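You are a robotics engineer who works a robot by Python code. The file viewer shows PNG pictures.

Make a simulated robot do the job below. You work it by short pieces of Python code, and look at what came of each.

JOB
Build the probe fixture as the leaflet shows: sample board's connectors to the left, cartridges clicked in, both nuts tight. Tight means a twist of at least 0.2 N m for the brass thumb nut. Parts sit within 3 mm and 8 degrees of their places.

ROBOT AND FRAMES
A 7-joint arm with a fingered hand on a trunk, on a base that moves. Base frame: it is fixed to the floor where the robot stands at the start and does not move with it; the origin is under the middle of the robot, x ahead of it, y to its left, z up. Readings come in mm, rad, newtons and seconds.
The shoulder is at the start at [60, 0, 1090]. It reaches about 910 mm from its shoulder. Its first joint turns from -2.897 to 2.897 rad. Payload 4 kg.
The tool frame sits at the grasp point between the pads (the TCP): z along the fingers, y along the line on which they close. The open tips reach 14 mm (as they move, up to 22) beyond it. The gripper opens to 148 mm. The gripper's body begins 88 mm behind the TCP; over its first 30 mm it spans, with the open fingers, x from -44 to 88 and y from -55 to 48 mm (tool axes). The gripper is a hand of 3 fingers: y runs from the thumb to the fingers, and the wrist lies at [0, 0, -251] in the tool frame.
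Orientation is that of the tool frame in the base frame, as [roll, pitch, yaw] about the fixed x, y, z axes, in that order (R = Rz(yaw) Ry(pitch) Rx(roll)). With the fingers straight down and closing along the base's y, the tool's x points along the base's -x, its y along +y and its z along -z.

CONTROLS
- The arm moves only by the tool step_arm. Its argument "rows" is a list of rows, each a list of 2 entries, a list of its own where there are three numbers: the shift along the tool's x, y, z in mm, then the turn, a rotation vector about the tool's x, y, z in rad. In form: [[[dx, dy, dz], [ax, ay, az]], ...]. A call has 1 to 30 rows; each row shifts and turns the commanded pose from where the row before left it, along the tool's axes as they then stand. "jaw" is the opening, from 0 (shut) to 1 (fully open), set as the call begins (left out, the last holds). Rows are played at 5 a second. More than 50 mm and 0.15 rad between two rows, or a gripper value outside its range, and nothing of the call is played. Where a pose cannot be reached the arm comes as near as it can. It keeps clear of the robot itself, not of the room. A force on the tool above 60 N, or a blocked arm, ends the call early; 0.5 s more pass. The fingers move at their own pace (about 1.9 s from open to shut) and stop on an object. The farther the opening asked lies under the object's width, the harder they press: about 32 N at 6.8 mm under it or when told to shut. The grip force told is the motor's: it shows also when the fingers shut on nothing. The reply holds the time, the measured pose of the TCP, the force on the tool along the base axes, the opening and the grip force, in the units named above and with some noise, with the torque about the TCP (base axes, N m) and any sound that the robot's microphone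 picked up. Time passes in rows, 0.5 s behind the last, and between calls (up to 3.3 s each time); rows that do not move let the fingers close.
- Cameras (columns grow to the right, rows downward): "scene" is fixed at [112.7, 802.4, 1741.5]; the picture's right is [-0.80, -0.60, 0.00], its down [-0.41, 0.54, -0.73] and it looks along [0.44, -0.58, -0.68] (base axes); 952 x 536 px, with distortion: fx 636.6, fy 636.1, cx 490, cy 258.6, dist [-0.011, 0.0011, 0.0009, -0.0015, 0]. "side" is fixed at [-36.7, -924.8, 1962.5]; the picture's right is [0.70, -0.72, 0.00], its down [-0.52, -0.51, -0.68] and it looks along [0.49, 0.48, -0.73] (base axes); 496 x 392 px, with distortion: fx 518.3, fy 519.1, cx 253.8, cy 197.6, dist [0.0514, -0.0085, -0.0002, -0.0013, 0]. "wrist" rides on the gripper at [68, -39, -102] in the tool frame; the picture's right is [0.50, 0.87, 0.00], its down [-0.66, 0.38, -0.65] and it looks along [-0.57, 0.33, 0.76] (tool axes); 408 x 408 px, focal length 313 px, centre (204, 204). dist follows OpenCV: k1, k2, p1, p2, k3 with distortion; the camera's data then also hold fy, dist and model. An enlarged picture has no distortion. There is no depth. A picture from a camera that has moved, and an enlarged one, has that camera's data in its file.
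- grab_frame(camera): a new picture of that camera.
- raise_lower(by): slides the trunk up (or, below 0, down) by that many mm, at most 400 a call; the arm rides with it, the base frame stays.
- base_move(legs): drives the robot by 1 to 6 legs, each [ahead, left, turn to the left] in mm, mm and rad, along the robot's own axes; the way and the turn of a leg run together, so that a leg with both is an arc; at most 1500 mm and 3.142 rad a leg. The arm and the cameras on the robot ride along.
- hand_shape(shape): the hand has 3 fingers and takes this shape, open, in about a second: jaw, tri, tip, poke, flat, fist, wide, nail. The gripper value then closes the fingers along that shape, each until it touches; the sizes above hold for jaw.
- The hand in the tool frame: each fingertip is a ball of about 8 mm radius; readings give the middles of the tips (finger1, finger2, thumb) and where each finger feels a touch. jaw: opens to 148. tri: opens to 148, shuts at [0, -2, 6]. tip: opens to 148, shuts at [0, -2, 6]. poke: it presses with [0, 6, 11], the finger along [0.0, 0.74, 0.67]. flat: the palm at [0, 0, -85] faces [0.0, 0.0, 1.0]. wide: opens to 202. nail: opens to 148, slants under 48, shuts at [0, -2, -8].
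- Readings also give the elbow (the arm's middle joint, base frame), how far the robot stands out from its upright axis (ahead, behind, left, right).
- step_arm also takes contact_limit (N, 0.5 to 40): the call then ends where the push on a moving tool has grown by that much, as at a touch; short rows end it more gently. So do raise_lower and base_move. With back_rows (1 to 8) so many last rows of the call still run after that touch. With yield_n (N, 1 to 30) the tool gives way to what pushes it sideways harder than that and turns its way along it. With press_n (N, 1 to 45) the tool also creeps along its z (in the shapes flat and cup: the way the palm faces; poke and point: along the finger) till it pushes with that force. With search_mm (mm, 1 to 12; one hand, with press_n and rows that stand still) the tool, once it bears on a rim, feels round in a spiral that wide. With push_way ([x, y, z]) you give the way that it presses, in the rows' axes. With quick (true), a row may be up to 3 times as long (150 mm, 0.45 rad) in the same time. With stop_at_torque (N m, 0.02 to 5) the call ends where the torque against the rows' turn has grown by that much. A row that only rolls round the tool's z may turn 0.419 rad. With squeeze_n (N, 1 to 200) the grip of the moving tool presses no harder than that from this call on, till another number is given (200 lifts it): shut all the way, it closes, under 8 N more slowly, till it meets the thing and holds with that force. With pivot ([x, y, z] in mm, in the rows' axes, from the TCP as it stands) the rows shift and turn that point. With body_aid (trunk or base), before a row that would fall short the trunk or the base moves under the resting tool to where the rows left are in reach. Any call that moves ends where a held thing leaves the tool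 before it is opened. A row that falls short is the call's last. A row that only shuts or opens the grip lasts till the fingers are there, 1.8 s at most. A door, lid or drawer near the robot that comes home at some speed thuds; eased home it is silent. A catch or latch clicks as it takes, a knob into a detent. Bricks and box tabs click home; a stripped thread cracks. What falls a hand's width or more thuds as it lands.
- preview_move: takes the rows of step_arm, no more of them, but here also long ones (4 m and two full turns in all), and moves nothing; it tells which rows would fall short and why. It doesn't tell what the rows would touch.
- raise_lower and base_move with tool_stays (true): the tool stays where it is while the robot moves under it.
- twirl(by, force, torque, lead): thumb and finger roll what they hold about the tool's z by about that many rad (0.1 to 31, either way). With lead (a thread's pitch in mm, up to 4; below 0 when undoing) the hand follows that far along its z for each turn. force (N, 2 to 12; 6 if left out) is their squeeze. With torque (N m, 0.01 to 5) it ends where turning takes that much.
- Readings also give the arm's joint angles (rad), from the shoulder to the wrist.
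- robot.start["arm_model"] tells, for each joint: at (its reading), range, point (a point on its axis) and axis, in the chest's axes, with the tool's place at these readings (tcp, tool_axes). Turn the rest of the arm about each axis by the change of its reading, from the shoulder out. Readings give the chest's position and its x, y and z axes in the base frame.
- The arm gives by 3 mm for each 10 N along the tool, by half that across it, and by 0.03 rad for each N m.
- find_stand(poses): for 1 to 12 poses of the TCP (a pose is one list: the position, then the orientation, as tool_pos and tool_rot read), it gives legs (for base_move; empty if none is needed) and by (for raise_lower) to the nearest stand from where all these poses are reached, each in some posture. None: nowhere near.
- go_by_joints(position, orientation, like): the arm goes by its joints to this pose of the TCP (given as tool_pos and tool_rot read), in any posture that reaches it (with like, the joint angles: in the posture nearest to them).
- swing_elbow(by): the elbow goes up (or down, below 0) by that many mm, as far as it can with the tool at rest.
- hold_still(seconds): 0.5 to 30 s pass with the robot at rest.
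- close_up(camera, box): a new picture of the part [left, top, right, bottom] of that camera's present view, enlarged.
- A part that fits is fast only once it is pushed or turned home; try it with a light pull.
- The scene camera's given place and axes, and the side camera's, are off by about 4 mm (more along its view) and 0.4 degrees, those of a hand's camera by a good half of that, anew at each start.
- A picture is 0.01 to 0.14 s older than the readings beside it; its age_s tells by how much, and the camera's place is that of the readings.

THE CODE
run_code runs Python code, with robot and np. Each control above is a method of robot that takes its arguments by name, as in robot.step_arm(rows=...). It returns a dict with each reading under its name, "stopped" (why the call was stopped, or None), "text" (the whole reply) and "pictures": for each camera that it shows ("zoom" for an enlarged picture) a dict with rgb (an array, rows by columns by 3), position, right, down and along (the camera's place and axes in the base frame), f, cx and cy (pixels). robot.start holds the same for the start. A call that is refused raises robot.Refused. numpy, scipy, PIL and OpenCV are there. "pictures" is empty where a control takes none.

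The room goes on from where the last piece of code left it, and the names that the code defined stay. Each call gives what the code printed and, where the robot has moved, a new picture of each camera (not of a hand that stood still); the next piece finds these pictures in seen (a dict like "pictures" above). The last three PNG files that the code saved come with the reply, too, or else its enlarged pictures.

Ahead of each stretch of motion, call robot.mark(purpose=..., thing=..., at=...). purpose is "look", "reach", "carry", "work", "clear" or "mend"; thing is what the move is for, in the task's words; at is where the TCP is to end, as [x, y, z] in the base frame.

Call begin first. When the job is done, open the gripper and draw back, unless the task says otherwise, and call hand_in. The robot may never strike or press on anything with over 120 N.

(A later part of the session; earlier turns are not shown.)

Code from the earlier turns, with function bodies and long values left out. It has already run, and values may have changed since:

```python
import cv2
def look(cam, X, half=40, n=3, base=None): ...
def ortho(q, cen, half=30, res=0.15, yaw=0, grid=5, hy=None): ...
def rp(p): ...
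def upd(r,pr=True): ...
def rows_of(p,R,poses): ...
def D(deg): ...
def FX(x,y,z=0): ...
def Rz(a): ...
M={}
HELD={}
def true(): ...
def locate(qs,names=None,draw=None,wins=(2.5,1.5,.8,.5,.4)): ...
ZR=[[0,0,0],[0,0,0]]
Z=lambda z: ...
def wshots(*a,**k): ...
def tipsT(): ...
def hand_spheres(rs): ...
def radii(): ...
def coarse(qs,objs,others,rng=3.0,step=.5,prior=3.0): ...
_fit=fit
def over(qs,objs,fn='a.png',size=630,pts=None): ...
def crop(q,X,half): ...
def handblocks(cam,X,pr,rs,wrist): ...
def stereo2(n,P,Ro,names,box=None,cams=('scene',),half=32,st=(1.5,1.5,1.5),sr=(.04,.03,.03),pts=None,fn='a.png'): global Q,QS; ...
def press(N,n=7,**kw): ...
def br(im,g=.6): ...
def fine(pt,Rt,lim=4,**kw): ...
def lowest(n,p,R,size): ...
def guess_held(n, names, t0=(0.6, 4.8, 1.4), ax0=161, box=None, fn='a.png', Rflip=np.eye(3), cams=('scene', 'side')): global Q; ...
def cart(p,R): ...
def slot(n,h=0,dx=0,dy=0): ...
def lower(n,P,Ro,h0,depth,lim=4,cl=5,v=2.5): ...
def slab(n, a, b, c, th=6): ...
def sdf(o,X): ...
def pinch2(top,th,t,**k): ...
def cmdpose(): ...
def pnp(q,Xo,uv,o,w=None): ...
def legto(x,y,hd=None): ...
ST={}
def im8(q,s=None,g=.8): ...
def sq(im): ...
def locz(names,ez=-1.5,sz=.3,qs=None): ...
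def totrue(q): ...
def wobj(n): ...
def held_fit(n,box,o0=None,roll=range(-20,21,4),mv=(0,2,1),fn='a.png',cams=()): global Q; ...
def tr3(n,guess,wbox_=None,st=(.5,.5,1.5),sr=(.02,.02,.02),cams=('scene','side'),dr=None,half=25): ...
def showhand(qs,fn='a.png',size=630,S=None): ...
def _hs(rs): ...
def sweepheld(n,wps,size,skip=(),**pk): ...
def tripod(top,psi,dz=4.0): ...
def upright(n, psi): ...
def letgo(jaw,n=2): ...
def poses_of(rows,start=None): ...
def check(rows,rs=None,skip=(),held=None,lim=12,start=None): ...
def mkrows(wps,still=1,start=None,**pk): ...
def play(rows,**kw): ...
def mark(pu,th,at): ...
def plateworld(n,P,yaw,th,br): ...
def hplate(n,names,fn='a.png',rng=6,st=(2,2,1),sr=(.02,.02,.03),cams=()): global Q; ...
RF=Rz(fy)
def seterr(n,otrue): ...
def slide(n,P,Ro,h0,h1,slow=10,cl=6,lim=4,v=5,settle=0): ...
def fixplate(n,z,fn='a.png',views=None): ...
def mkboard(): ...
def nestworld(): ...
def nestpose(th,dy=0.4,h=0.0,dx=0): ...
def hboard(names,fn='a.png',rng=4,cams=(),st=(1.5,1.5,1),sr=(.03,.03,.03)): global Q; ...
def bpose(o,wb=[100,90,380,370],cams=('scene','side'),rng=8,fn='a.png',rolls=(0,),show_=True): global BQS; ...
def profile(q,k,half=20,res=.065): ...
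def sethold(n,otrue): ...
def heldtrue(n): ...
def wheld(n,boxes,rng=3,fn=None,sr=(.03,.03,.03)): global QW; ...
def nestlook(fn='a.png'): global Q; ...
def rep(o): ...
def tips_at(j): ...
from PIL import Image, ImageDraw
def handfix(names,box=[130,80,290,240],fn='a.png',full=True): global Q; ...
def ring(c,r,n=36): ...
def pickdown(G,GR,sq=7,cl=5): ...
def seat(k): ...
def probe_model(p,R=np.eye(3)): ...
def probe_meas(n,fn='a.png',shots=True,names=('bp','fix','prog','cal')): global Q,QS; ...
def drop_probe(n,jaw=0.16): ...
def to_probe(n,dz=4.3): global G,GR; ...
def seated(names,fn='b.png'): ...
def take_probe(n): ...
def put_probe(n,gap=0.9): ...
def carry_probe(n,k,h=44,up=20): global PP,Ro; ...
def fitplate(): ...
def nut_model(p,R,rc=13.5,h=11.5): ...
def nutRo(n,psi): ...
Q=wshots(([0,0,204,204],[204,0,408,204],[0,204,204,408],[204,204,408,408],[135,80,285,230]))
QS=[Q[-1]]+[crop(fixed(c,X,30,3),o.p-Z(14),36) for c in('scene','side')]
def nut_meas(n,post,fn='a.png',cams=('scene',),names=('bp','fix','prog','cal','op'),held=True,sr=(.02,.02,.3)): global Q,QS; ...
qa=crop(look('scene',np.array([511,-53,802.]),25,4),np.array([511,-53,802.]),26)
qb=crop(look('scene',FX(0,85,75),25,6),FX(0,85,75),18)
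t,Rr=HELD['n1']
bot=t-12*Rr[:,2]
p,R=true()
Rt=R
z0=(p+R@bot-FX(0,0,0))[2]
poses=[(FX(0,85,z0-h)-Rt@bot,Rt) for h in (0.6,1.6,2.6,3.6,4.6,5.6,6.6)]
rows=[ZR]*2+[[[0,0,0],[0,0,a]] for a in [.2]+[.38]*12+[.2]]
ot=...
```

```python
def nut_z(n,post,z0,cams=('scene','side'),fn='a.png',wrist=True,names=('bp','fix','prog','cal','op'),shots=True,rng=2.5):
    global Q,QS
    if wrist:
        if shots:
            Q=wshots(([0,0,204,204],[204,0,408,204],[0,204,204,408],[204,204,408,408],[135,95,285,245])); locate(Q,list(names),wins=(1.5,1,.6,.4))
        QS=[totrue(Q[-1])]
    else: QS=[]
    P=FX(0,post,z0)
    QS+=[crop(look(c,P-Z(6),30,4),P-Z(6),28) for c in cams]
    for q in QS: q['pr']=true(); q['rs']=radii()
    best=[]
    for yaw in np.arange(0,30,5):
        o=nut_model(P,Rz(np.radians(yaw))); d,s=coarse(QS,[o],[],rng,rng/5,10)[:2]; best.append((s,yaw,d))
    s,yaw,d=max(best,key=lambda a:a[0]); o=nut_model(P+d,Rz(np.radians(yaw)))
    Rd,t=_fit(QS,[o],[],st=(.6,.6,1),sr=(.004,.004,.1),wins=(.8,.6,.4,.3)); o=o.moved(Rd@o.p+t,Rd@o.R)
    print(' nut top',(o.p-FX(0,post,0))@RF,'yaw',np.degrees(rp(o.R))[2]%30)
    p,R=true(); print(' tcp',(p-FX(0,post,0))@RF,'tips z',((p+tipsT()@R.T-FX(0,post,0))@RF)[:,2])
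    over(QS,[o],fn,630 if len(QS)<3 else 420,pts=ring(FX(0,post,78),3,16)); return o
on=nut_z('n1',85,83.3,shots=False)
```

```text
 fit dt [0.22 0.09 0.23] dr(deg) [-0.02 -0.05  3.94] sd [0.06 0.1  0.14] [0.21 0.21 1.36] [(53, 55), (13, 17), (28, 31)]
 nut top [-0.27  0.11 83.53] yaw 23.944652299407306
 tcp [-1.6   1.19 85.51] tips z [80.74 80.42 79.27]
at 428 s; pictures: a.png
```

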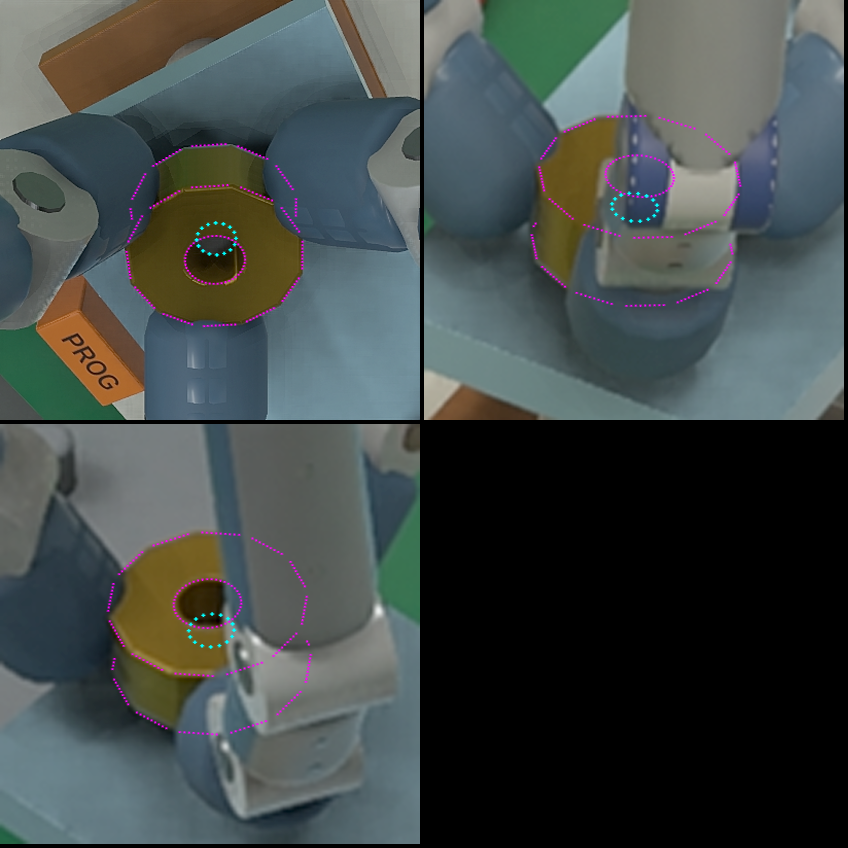

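```python
p,R=true()
r=upd(robot.step_arm(rows=rows_of(p,R,[(FX(0,85,86.3),D(-145))]),contact_limit=10))
r=upd(robot.twirl(by=12.5,force=6,torque=0.3,lead=1.1)); print(r['text'])
on=nut_z('n1',85,81.3,rng=3.5)
```

```text
t 428.6 stop None pos [611.7, -164.1, 915.0] rot [-3.137, 0.007, 0.611] F [-3.0, 2.5, 0.1] T [0.06, 0.01, 0.01] w 22.7 g 9.2
    {'fingertips': [[16.4, 7.6, 4.5], [-16.9, 9.7, 4.9], [-0.4, -17.6, 6.4]], 'touch': [[12.0, 5.5, 5.9], [-10.5, 8.9, 4.7], [0.6, -13.2, 6.8]], 'joint angles': [-2.227, -0.433, -2.306, 2.187, -0.485, 0.723, 1.662], "joints allow a turn about the tool's z of": [1.396, -5.236]}
t 476.1 stop None pos [610.9, -163.4, 913.5] rot [-3.134, 0.005, 0.669] F [0.5, 0.3, -0.4] T [0.02, -0.04, -0.01] w 31.7 g 0.1
    {'mean force': [0.22, -0.4, -0.19], 'fingertips': [[20.3, 12.0, 5.9], [-19.7, 12.4, 7.0], [0.3, -23.1, 4.9]], 'joint angles': [-2.063, -0.545, -2.089, 2.189, -0.675, 0.791, 1.773], 'fingers rolled': 12.497, 'strokes': 5}
time: 476.1
tool_pos: [610.9, -163.4, 913.5]
tool_rot: [-3.134, 0.005, 0.669]
wrist_force: [0.5, 0.3, -0.4]
mean force: [0.22, -0.4, -0.19]
ft_torque: [0.02, -0.04, -0.01]
gripper_width: 31.7
grip_force: 0.1
shape: tip
fingertips: [[20.3, 12.0, 5.9], [-19.7, 12.4, 7.0], [0.3, -23.1, 4.9]]
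joint angles: [-2.063, -0.545, -2.089, 2.189, -0.675, 0.791, 1.773]
elbow: [433.3, -339.4, 1373.3]
trunk travel left (down, up): [-528.0, 62.0]
robot x, y, heading: [209.3, -278.6, 0.453]
stands out: [497.0, 319.0, 307.0, 313.0]
chest position: [210.3, -281.2, 1094.0]
chest axes: [[0.9003, 0.4352, 0.0], [-0.4352, 0.9003, 0.0], [0.0, 0.0, 1.0]]
fingers rolled: 12.497
strokes: 5
 (pose moved since reply by [-0.41 -0.32 -0.02] )
 coarse [-1.07 -1.07  0.54] 3.36 fit dt [0.82 0.06 0.1 ] dr(deg) [ 0.07  0.64 -0.08] sd [0.05 0.04 0.1 ] [0.03 0.05 0.02] [(76, 76), (87, 87), (84, 94), (181, 181), (185, 187)]
 true [ 610.75 -162.71  912.84] tilt(deg) [ 0.15 -0.01] yaw -141.66
 fit dt [-0.3   0.1  -0.18] dr(deg) [-0.06 -0.01  1.84] sd [0.04 0.07 0.1 ] [0.2  0.21 1.2 ] [(69, 72), (24, 26), (43, 43)]
 nut top [-0.29  0.12 81.12] yaw 1.842888804139413
 tcp [-0.74  0.58 83.65] tips z [77.81 76.64 78.71]
at 476 s; pictures: scene, wrist, side, a.png
```

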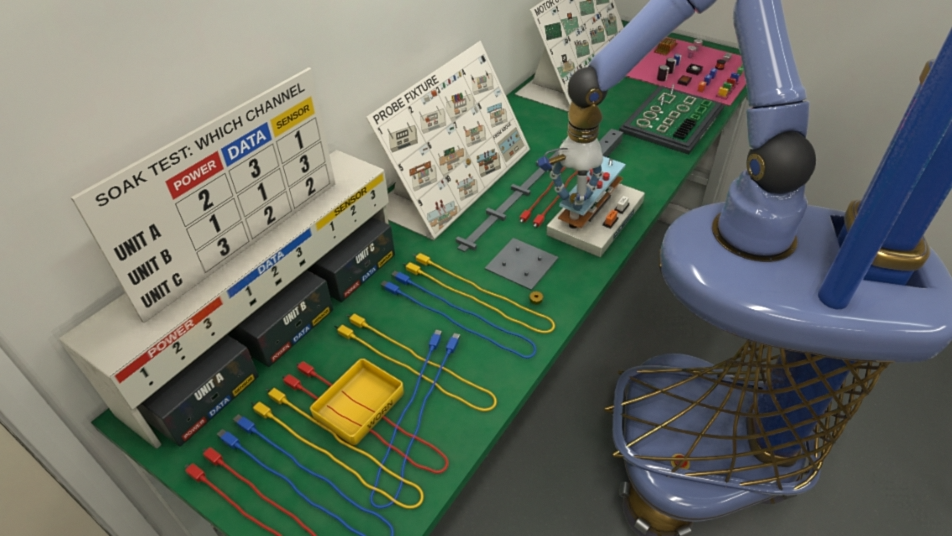

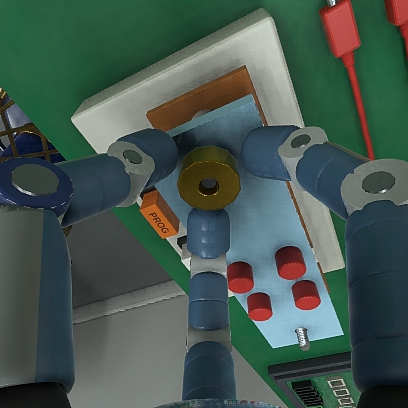

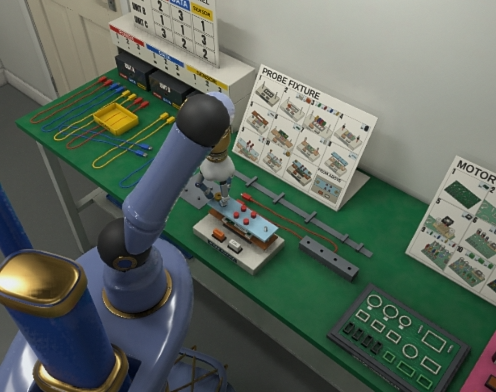

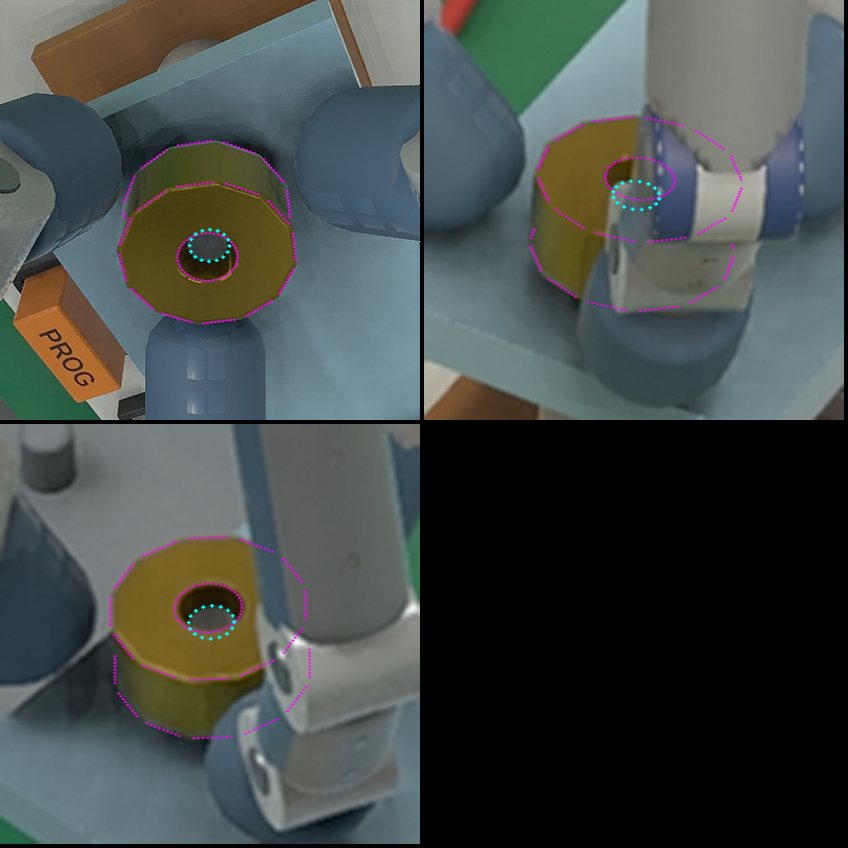

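```python
def psi_now(): R=true()[1]; return np.degrees(np.arctan2(-R[0,1],R[1,1]))
def rollrows(a,step=.38,dz=0.0,ramp=True):
    s=np.sign(a); A=abs(a); n=max(2,int(np.ceil(A/step+ (1 if ramp else 0)))); w=np.ones(n)
    if ramp: w[0]=w[-1]=.5
    w=w/w.sum(); return [[[0,0,float(dz*x)],[0,0,float(a*x)]] for x in w]
def wind_back(a,jaw=.26):
    return upd(robot.step_arm(rows=[ZR]+rollrows(-a),jaw=jaw))
def regrip(post,ztcp,sq):
    p,R=true(); ps=psi_now(); T=FX(-0.2,post+.1,ztcp)
    return upd(robot.step_arm(rows=rows_of(p,R,[(T,D(ps))])+[ZR]*2,jaw=0,squeeze_n=sq))
r=wind_back(np.radians(106.8+141.66))
on=nut_z('n1',85,81.1,cams=('scene',))
```

```text
t 479.6 stop None pos [611.9, -163.4, 912.1] rot [3.133, 0.007, -1.277] F [-0.6, -0.6, 1.3] T [-0.05, 0.01, 0.02] w 36.4 g 0.1
    {'fingertips': [[23.2, 14.1, 6.0], [-24.3, 12.6, 5.2], [0.0, -26.8, 5.8]], 'joint angles': [-1.848, -1.18, -1.56, 2.185, -1.23, 1.354, -2.129], "joints allow a turn about the tool's z of": [5.76, -0.873]}
 (pose moved since reply by [-0.11 -0.16  2.07] )
 coarse [-1.07  0.54  0.54] 3.24 fit dt [ 0.36 -0.13  0.59] dr(deg) [-0.07  0.3   0.31] sd [0.08 0.16 0.14] [0.14 0.08 0.06] [(45, 45), (77, 77), (1, 1), (32, 32)]
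 true [ 612.5  -163.96  913.04] tilt(deg) [-0.33  0.43] yaw 106.51
 fit dt [-0.19 -0.1  -0.07] dr(deg) [-0.07  0.04  1.63] sd [0.06 0.05 0.08] [0.21 0.21 1.3 ] [(70, 72), (42, 45)]
 nut top [-0.19 -0.09 81.03] yaw 1.6299123381350782
 tcp [ 0.93 -0.77 83.86] tips z [77.7  78.92 77.97]
at 480 s; pictures: scene, wrist, side, a.png
```

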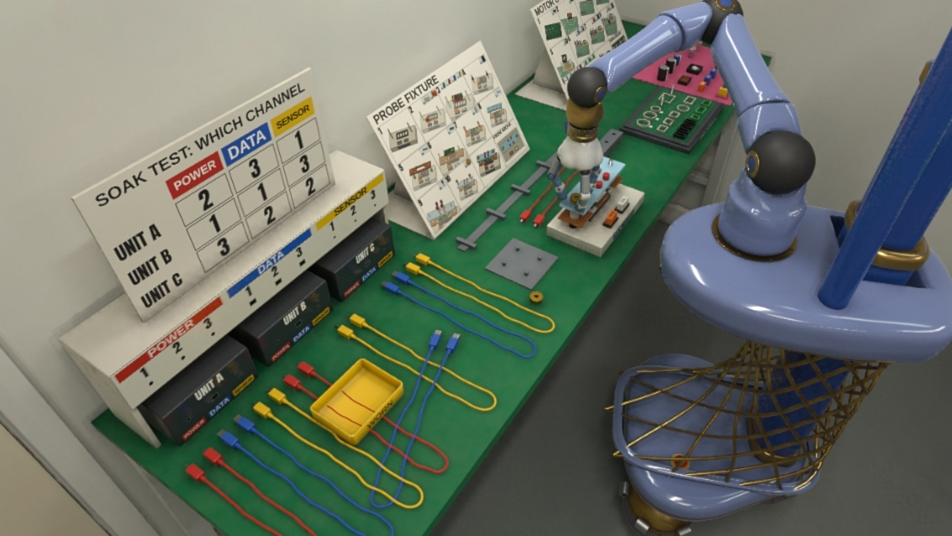

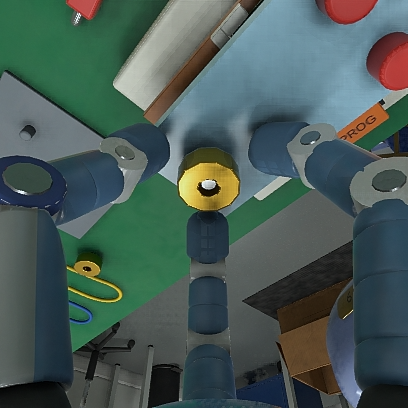

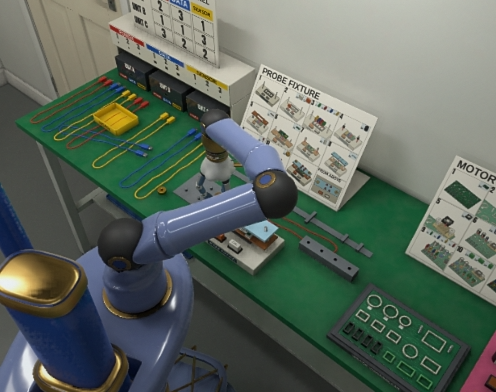

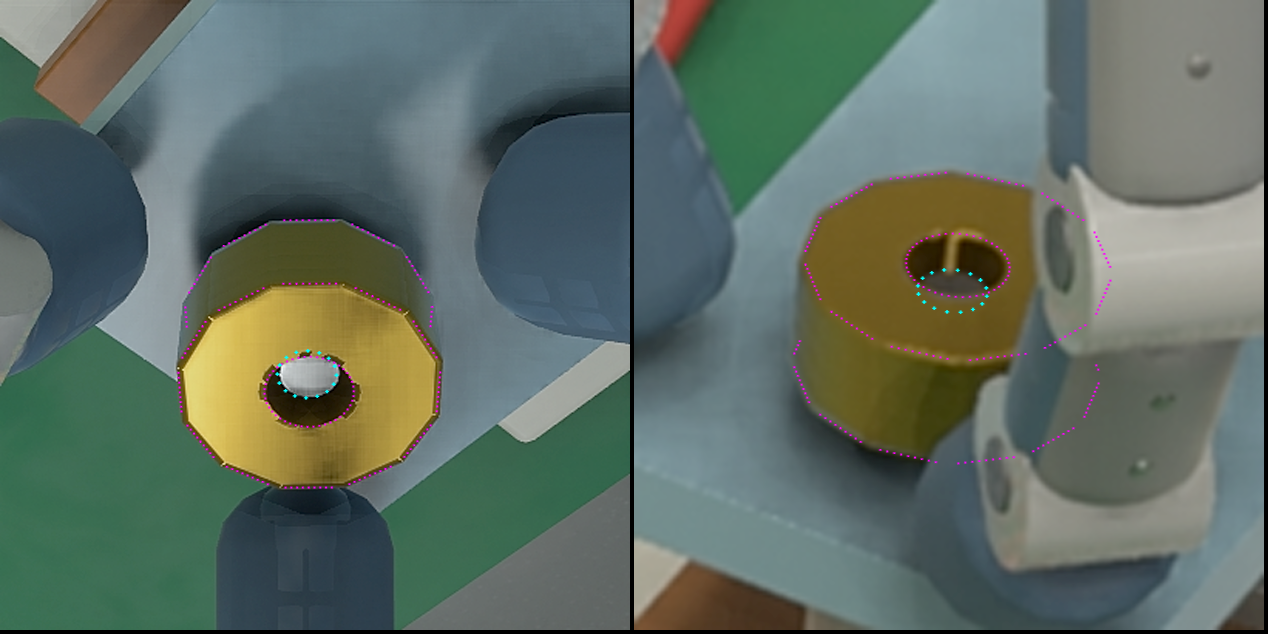

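```python
def run_down(a,sq=9,tq=0.15,dz=None):
    r=upd(robot.step_arm(rows=[ZR]*2,jaw=0,squeeze_n=sq))
    return upd(robot.step_arm(rows=rollrows(a,dz=1.25*a/(2*np.pi) if dz is None else dz)+[ZR],stop_at_torque=tq))
r=run_down(np.radians(300))
on=nut_z('n1',85,80.0)
```

```text
t 481.4 stop None pos [612.1, -163.5, 912.0] rot [3.133, 0.007, -1.277] F [-0.3, -0.3, 0.2] T [-0.04, 0.03, 0.0] w 20.5 g 6.2
    {'mean force': [-0.02, 0.05, 0.12], 'fingertips': [[16.9, 9.8, 5.8], [-16.4, 10.1, 6.0], [-0.3, -17.3, 6.3]], 'touch': [[11.5, 7.6, 6.0], [-12.1, 6.2, 5.8], [-0.9, -12.1, 6.5]], 'joint angles': [-1.848, -1.18, -1.562, 2.185, -1.23, 1.356, -2.129], "joints allow a turn about the tool's z of": [5.76, -0.873]}
t 485.1 stop None pos [611.2, -164.3, 912.0] rot [-3.138, 0.013, -0.225] F [1.7, 1.0, -0.8] T [0.05, -0.03, -0.02] w 19.4 g 8.2
    {'fingertips': [[17.1, 9.0, 5.9], [-16.0, 8.9, 6.1], [0.5, -18.5, 6.4]], 'touch': [[11.9, 6.3, 5.7], [-12.0, 6.4, 6.2], [0.2, -13.3, 6.5]], 'joint angles': [-2.187, -0.459, -2.262, 2.189, -0.524, 0.726, 2.529], "joints allow a turn about the tool's z of": [0.524, -6.109]}
 (pose moved since reply by [-0.11  0.75 -0.14] )
 coarse [-0.54 -0.    1.07] 3.28 fit dt [-0.22 -0.27 -1.03] dr(deg) [-0.13  0.52  0.09] sd [0.07 0.05 0.15] [0.08 0.05 0.05] [(61, 61), (144, 144), (3, 3), (42, 43), (77, 77)]
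 true [ 611.84 -163.28  911.82] tilt(deg) [-0.24  0.51] yaw 166.84
 fit dt [-0.17  0.21  0.11] dr(deg) [ 0.07 -0.07  2.13] sd [0.06 0.05 0.07] [0.21 0.2  1.38] [(58, 60), (43, 51), (55, 57)]
 nut top [-0.18 -0.28 80.11] yaw 2.131502475892374
 tcp [ 0.32 -0.05 82.64] tips z [76.57 76.57 76.38]
at 485 s; pictures: scene, wrist, side, a.png
```

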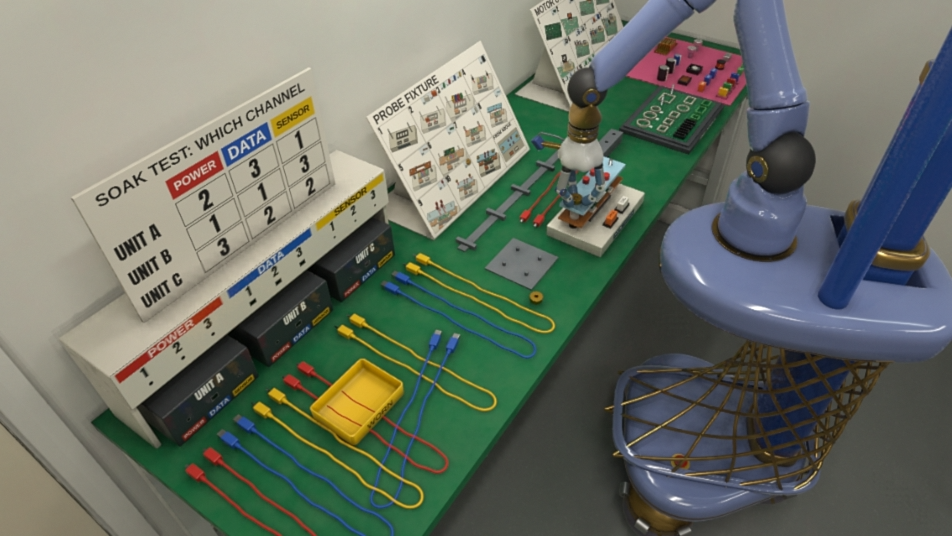

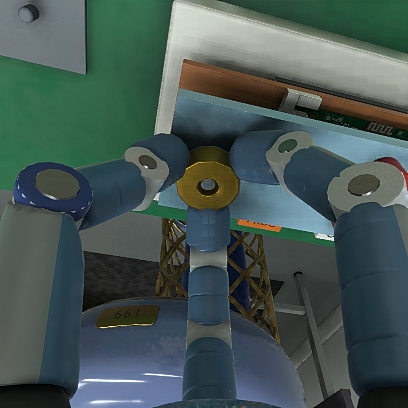

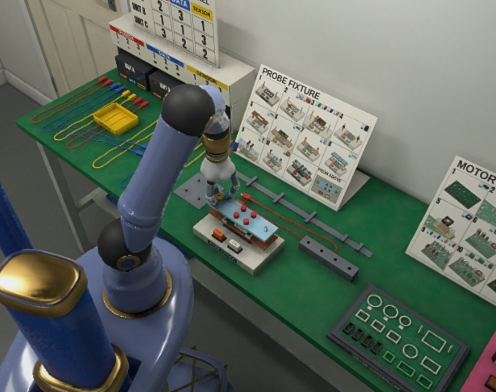

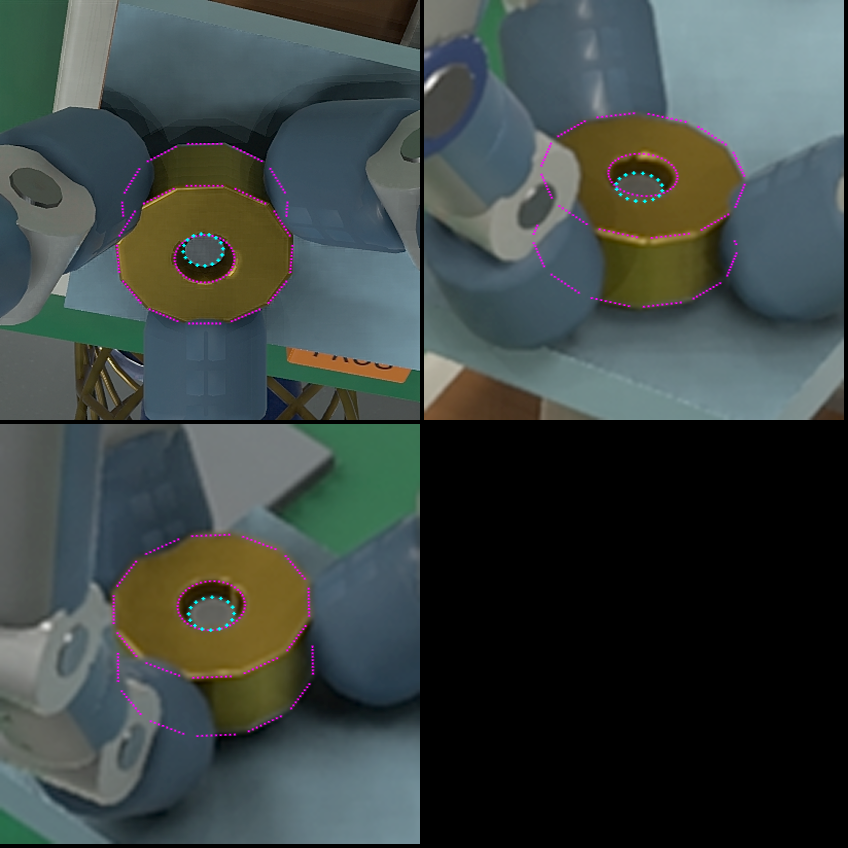

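```python
r=wind_back(np.radians(300))
r=run_down(np.radians(300),dz=0.6)
on=nut_z('n1',85,79.1)
```

```text
t 490.2 stop None pos [611.0, -164.1, 912.0] rot [3.135, 0.006, -1.278] F [0.3, 0.2, 0.2] T [-0.03, 0.0, -0.02] w 37.3 g 0.1
    {'fingertips': [[24.3, 12.4, 6.2], [-22.4, 12.8, 6.0], [-0.7, -28.1, 6.1]], 'joint angles': [-1.848, -1.159, -1.576, 2.19, -1.222, 1.332, -2.133], "joints allow a turn about the tool's z of": [5.76, -0.873]}
t 491.6 stop None pos [611.3, -163.1, 910.9] rot [3.135, 0.006, -1.278] F [-0.4, 1.3, 0.2] T [-0.01, -0.03, -0.01] w 22.9 g 9.6
    {'mean force': [-0.07, 0.15, 0.05], 'fingertips': [[15.6, 8.7, 4.8], [-16.0, 9.2, 5.6], [-0.3, -17.4, 5.0]], 'touch': [[11.6, 6.1, 4.2], [-11.0, 6.4, 5.1], [1.5, -13.1, 5.0]], 'joint angles': [-1.848, -1.159, -1.578, 2.19, -1.223, 1.33, -2.131], "joints allow a turn about the tool's z of": [5.76, -0.873]}
t 495.2 stop stopped in row 15: the torque grew by the amount asked; the commanded pose is now the measured one pos [614.7, -164.2, 912.0] rot [-3.133, 0.005, -0.036] F [3.1, -4.0, 0.1] T [0.01, -0.01, 0.2] w 22.7 g 8.8
    {'fingertips': [[12.9, 7.4, 3.7], [-10.4, 15.7, 5.3], [-0.4, -18.8, 5.3]], 'touch': [[7.8, 5.7, 4.3], [-9.7, 10.9, 5.5], [-1.2, -13.2, 5.2]], 'joint angles': [-2.187, -0.463, -2.264, 2.182, -0.531, 0.726, 2.34], "joints allow a turn about the tool's z of": [0.873, -5.934], 'stopped in row 15': 'the torque grew by the amount asked; the commanded pose is now the measured one'}
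 (pose moved since reply by [0.41 0.21 0.04] )
 coarse [-0.    0.54  1.07] 3.35 fit dt [-0.17 -0.42 -0.15] dr(deg) [0.13 0.1  0.12] sd [0.08 0.05 0.15] [0.06 0.08 0.05] [(86, 90), (134, 138), (5, 5), (28, 28), (90, 90)]
 true [ 615.28 -164.11  911.12] tilt(deg) [-0.3   0.27] yaw 177.8
 fit dt [-0.15 -0.03  0.04] dr(deg) [ 0.04 -0.12  1.31] sd [0.06 0.06 0.09] [0.22 0.2  1.65] [(46, 49), (44, 54), (19, 21)]
 nut top [-0.15 -0.02 79.14] yaw 26.310459326318306
 tcp [ 3.7  -1.09 81.94] tips z [78.13 76.62 76.72]
at 495 s; pictures: scene, wrist, side, a.png
```

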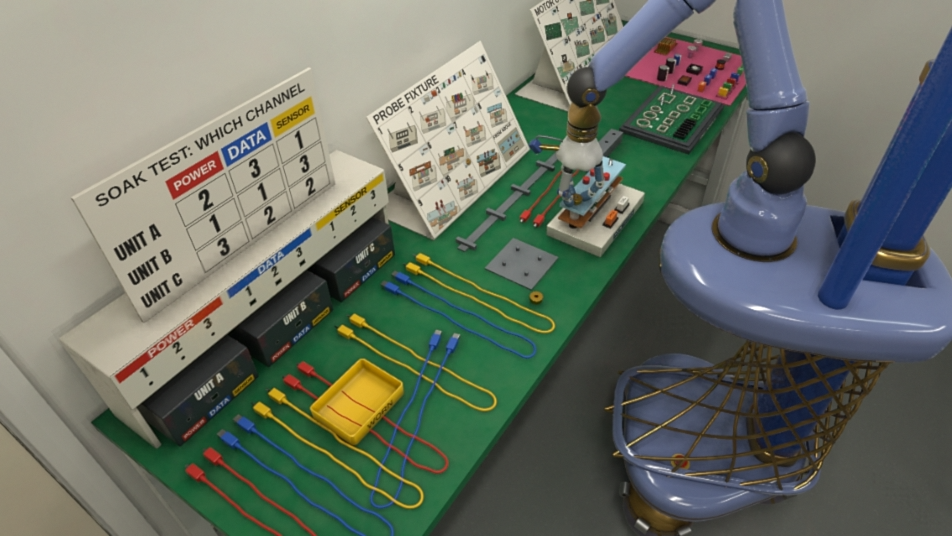

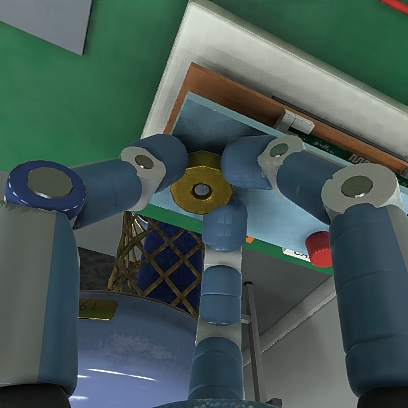

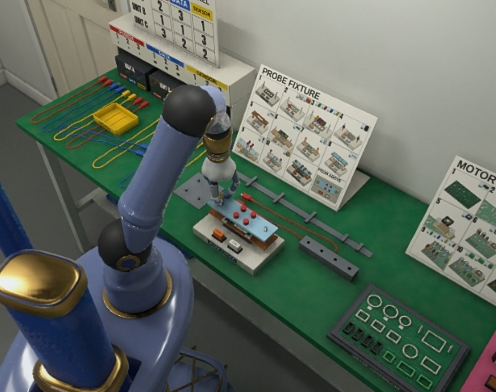

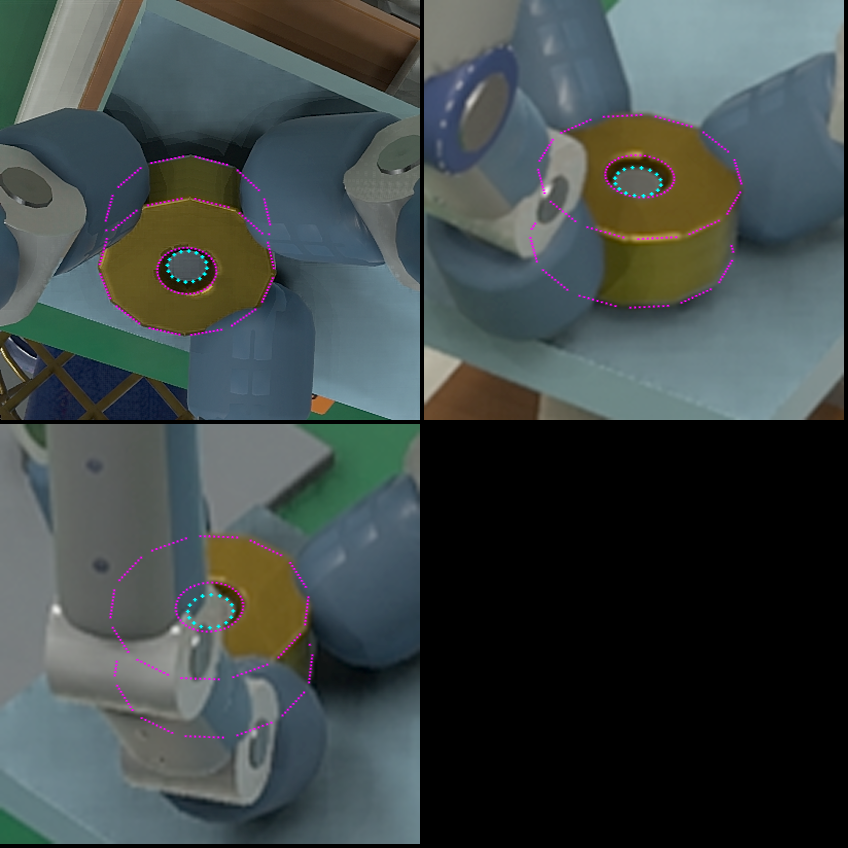

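```python
def recentre(post,ztcp,psi,jaw=.26):
    p,R=true(); T=FX(-0.2,post,ztcp); a=np.radians(((psi-psi_now())+180)%360-180); n=max(2,int(np.ceil(abs(a)/.14)))
    poses=[]
    for i in range(1,n+1):
        f=i/n; g=min(1,2.5*f); poses.append((p+(T-p)*g,D(psi_now()+np.degrees(a)*f)))
    return upd(robot.step_arm(rows=[ZR]+rows_of(p,R,poses),jaw=jaw))
r=recentre(85,82.0,-138.7)
on=nut_z('n1',85,79.1)
```

```text
t 498.7 stop None pos [610.6, -164.3, 911.3] rot [-3.135, 0.0, 0.733] F [0.2, -1.1, 0.5] T [0.02, 0.0, 0.03] w 37.4 g 0.0
    {'fingertips': [[23.5, 14.2, 5.8], [-22.8, 14.5, 5.8], [0.0, -27.2, 6.4]], 'joint angles': [-2.021, -0.578, -2.033, 2.197, -0.731, 0.808, 1.759], "joints allow a turn about the tool's z of": [1.571, -5.236]}
 (pose moved since reply by [-0.89  0.28  0.02] )
 coarse [-0.54 -1.07 -0.54] 3.31 fit dt [0.36 0.12 0.4 ] dr(deg) [0.16 0.55 0.06] sd [0.05 0.04 0.11] [0.03 0.05 0.02] [(94, 96), (89, 90), (104, 118), (126, 128), (203, 207)]
 true [ 609.89 -163.07  911.46] tilt(deg) [0.24 0.09] yaw -138.13
 fit dt [-0.08 -0.09 -0.14] dr(deg) [-0.03  0.01  1.2 ] sd [0.05 0.06 0.08] [0.2  0.21 1.31] [(71, 72), (38, 42), (49, 52)]
 nut top [-0.08 -0.08 79.46] yaw 26.1968742052435
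 tcp [-1.62  0.28 82.27] tips z [76.59 76.41 75.83]
at 499 s; pictures: scene, wrist, side, a.png
```

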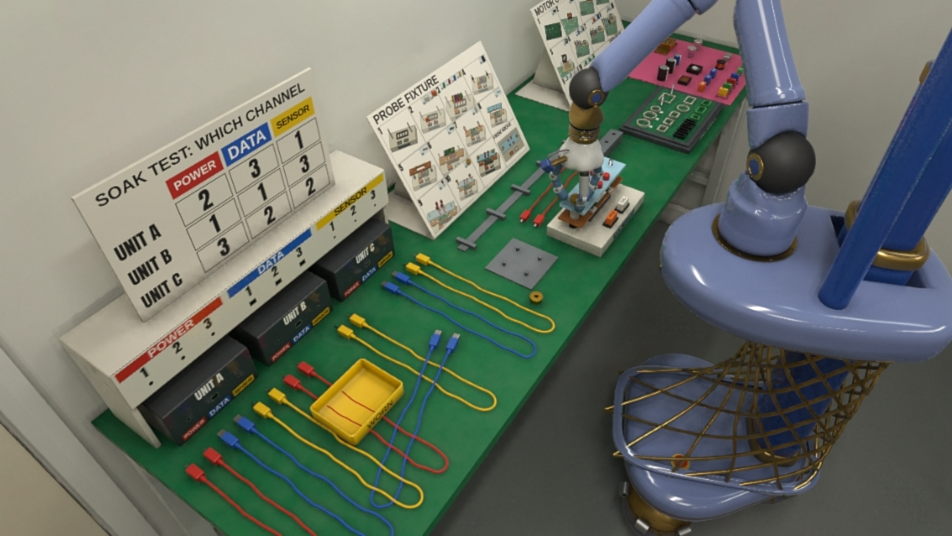

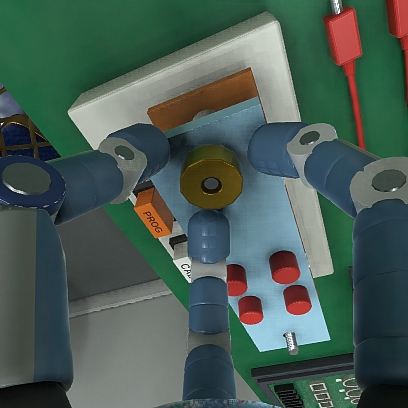

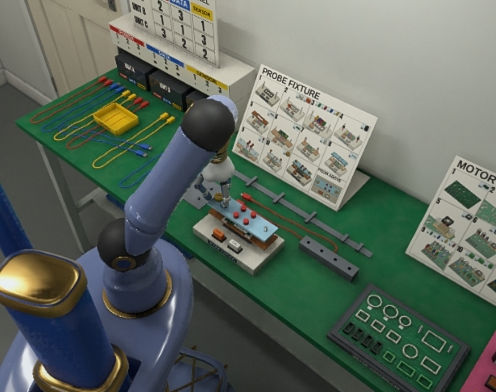

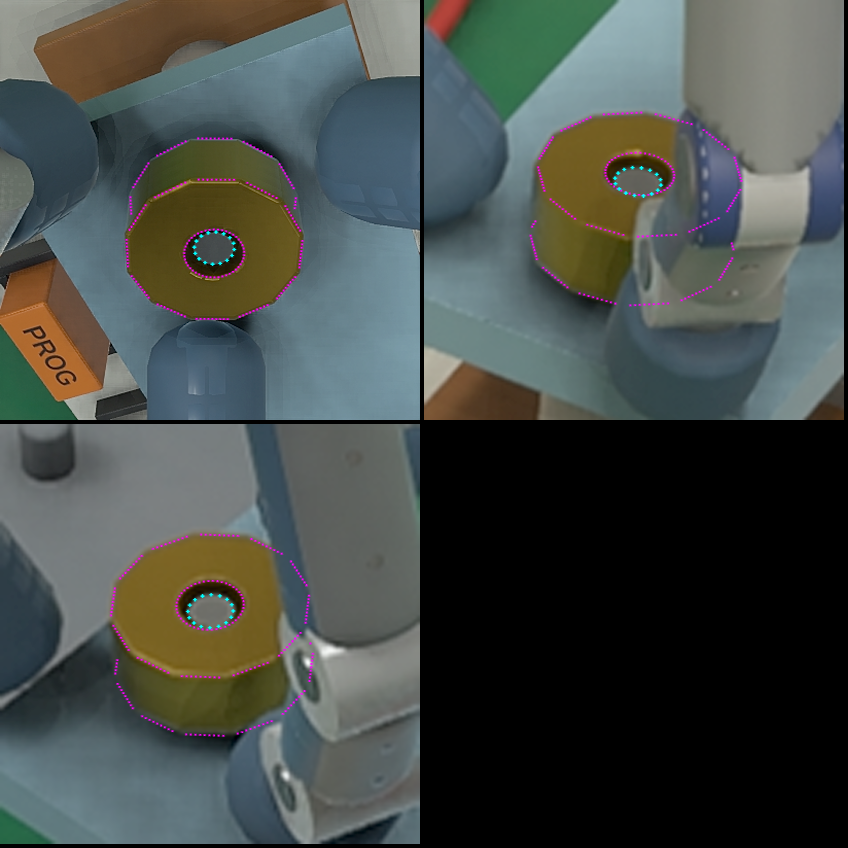

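```python
def tighten(post,ztcp,sq=20,tq=0.3,n=24,step=.05):
    p,R=true()
    r=upd(robot.step_arm(rows=rows_of(p,R,[(FX(-0.1,post,ztcp),R)])+[ZR]*3,jaw=0,squeeze_n=sq))
    r=upd(robot.step_arm(rows=[[[0,0,0],[0,0,step]]]*n,stop_at_torque=tq)); return r
r=tighten(85,82.0)
on=nut_z('n1',85,79.1)
```

```text
t 500.6 stop None pos [611.8, -163.8, 911.4] rot [-3.134, 0.001, 0.728] F [2.4, 1.9, 0.1] T [0.03, -0.02, -0.05] w 21.0 g 19.9
    {'mean force': [0.54, 0.48, 0.21], 'fingertips': [[15.9, 9.2, 4.7], [-15.4, 9.5, 5.9], [0.0, -17.6, 6.5]], 'touch': [[10.9, 6.3, 5.5], [-10.4, 6.2, 6.8], [-1.1, -13.3, 5.7]], 'joint angles': [-2.023, -0.579, -2.037, 2.194, -0.731, 0.81, 1.761], "joints allow a turn about the tool's z of": [1.571, -5.236]}
t 503.5 stop stopped in row 9: the torque grew by the amount asked; the commanded pose is now the measured one pos [610.3, -165.8, 909.4] rot [-3.135, 0.006, 0.366] F [-0.1, -0.3, -0.3] T [0.03, -0.01, 0.29] w 21.8 g 19.9
    {'fingertips': [[15.3, 8.7, 5.1], [-12.5, 10.3, 5.6], [0.4, -17.9, 6.2]], 'touch': [[11.8, 6.0, 4.4], [-9.8, 7.1, 4.9], [0.6, -13.9, 4.7]], 'joint angles': [-2.08, -0.532, -2.119, 2.194, -0.66, 0.773, 2.058], "joints allow a turn about the tool's z of": [1.222, -5.585], 'stopped in row 9': 'the torque grew by the amount asked; the commanded pose is now the measured one'}
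 (pose moved since reply by [1.14 1.12 1.49] )
 coarse [-0.   -0.54  0.54] 3.22 fit dt [ 0.11 -0.06 -0.19] dr(deg) [-0.07  0.29 -0.23] sd [0.06 0.05 0.16] [0.04 0.07 0.04] [(80, 81), (64, 65), (33, 33), (34, 34), (124, 125)]
 true [ 611.32 -164.08  910.55] tilt(deg) [-0.27  0.15] yaw -158.93
 fit dt [0.03 0.01 0.14] dr(deg) [ 0.08 -0.12 -2.75] sd [0.09 0.11 0.18] [0.21 0.21 1.56] [(50, 55), (10, 16), (9, 12)]
 nut top [ 0.03  0.   79.74] yaw 22.248205203766005
 tcp [-0.26 -0.82 81.36] tips z [76.18 75.76 75.24]
at 504 s; pictures: scene, wrist, side, a.png
```

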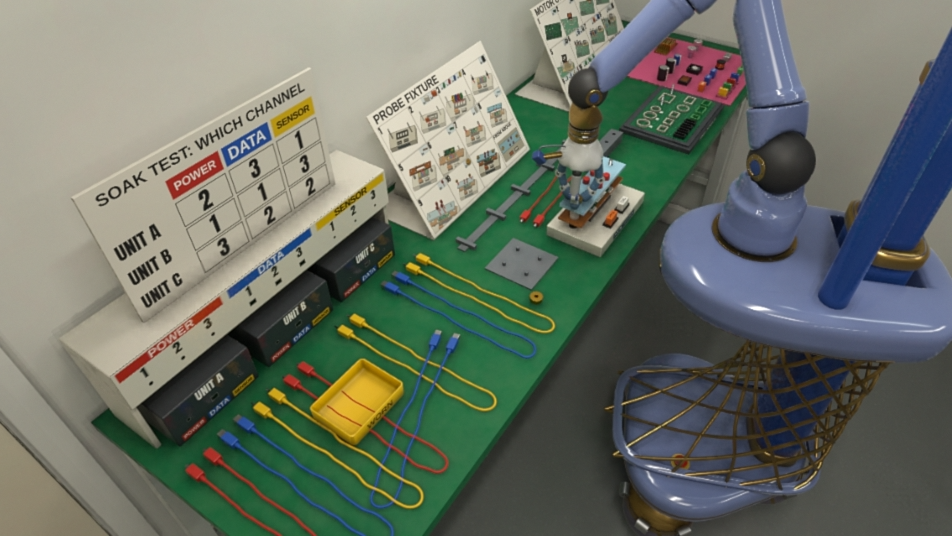

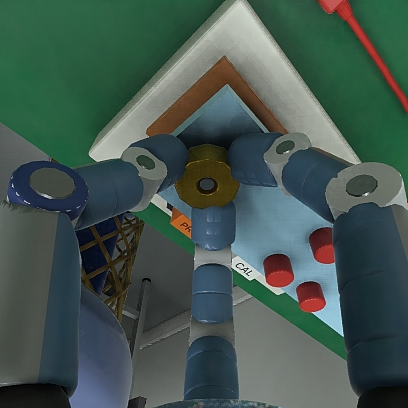

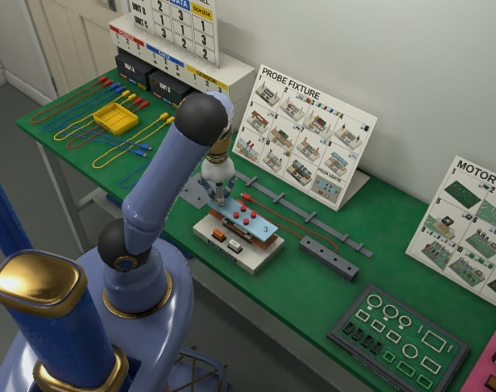

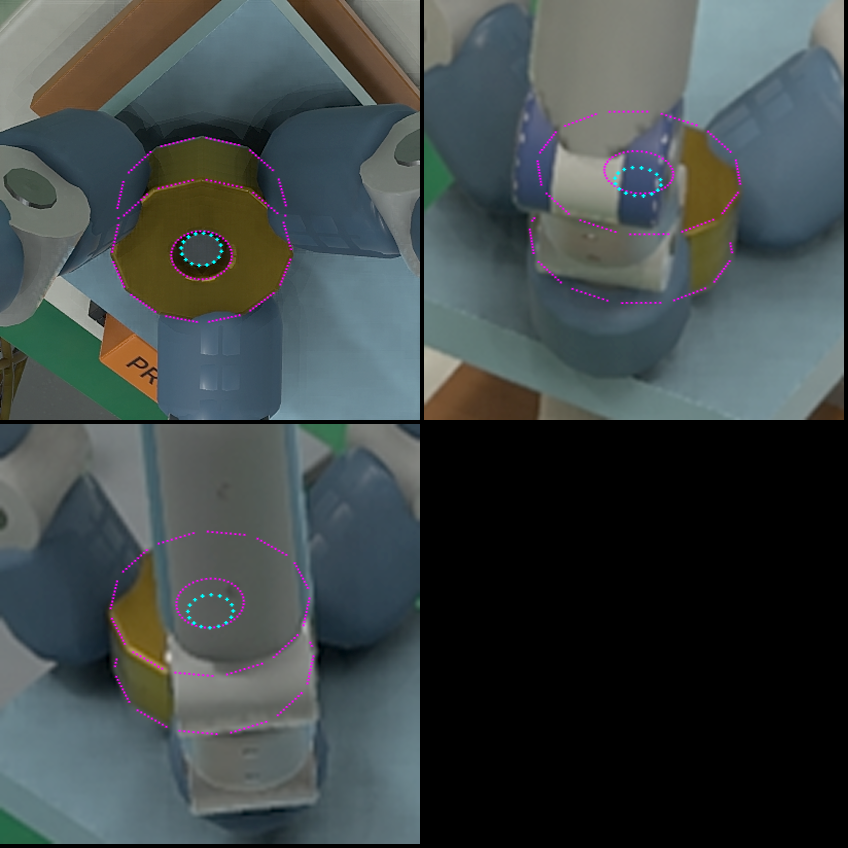

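```python
g=robot.grab_frame(camera='wrist'); print([k for k in g if k!='pictures'], g.get('text'))
r=upd(robot.hold_still(seconds=0.5)); print(r['text'])
```

```text
['stopped', 'text', 'taken'] taken
t 504.1 stop None pos [610.4, -166.0, 909.3] rot [-3.135, 0.006, 0.366] F [0.1, -2.1, -0.6] T [0.03, 0.01, 0.28] w 22.2 g 19.9
    {'mean force': [0.23, -2.01, -0.08], 'fingertips': [[15.3, 8.7, 5.1], [-12.5, 10.3, 5.6], [0.4, -17.9, 6.2]], 'touch': [[10.9, 5.7, 5.0], [-10.2, 6.1, 5.0], [1.0, -14.2, 4.4]], 'joint angles': [-2.079, -0.532, -2.119, 2.194, -0.66, 0.775, 2.058]}
time: 504.1
tool_pos: [610.4, -166.0, 909.3]
tool_rot: [-3.135, 0.006, 0.366]
wrist_force: [0.1, -2.1, -0.6]
mean force: [0.23, -2.01, -0.08]
ft_torque: [0.03, 0.01, 0.28]
gripper_width: 22.2
grip_force: 19.9
shape: tip
fingertips: [[15.3, 8.7, 5.1], [-12.5, 10.3, 5.6], [0.4, -17.9, 6.2]]
touch: [[10.9, 5.7, 5.0], [-10.2, 6.1, 5.0], [1.0, -14.2, 4.4]]
joint angles: [-2.079, -0.532, -2.119, 2.194, -0.66, 0.775, 2.058]
elbow: [431.9, -335.4, 1375.4]
trunk travel left (down, up): [-527.0, 63.0]
robot x, y, heading: [209.3, -278.7, 0.453]
stands out: [510.0, 319.0, 307.0, 313.0]
chest position: [210.4, -282.5, 1092.9]
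chest axes: [[0.9004, 0.4351, 0.0], [-0.4351, 0.9004, 0.0002], [0.0001, -0.0002, 1.0]]
at 504 s; pictures: scene, wrist, side
```

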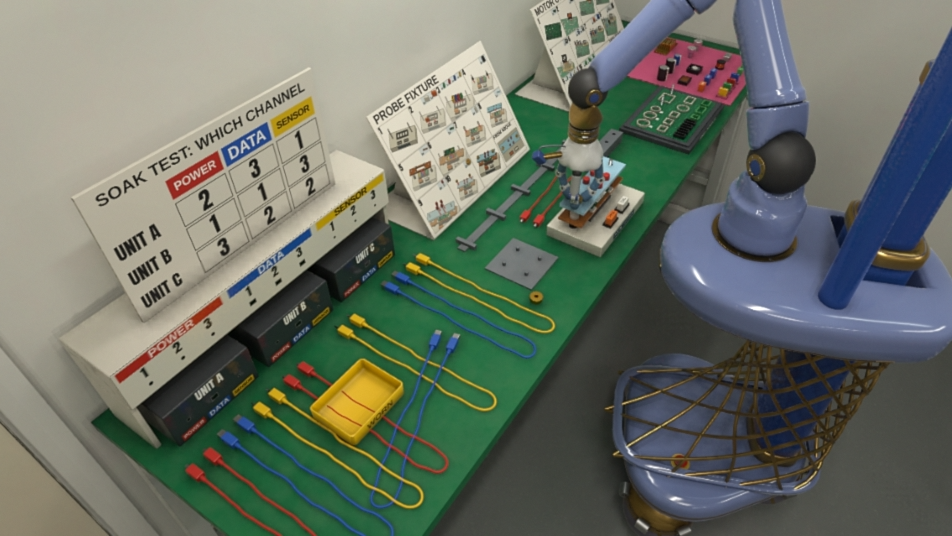

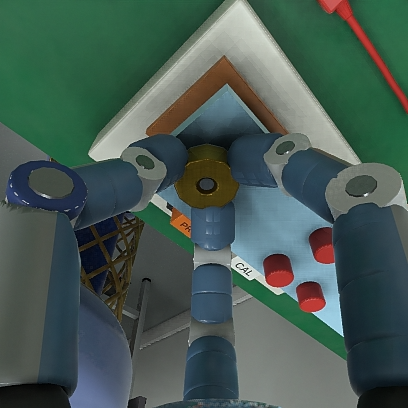

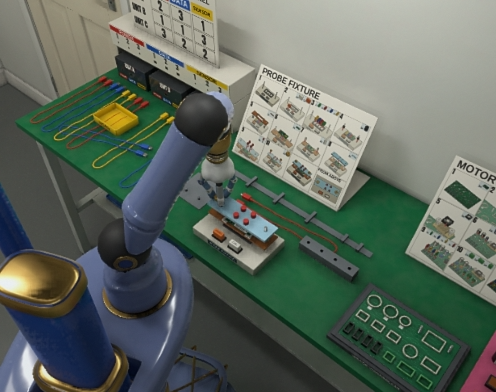

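```python
q=look('scene',M['n2'].p,70,3); c=np.array([*M['n2'].p[:2],801.6])
ims=[ortho(q,c,60,.2,0,10),ortho(ST['n2'][1],c,60,.2,0,10)]
out=[]
for im in ims:
    im=np.ascontiguousarray(np.clip(im,0,255).astype(np.uint8))
    for ps,col in((-43.2,(255,0,255)),(-13.2,(0,255,255)),(16.8,(255,255,255))):
        for t in tips_at(.24)@D(ps).T:
            cv2.circle(im,(int((60-t[1])/.2),int((60-t[0])/.2)),int(9/.2),col,1)
    cv2.circle(im,(300,300),int(13.5/.2),(255,255,0),1); out.append(im)
Image.fromarray(np.hstack(out)).save('a.png')
```

```text
at 504 s; pictures: a.png
```

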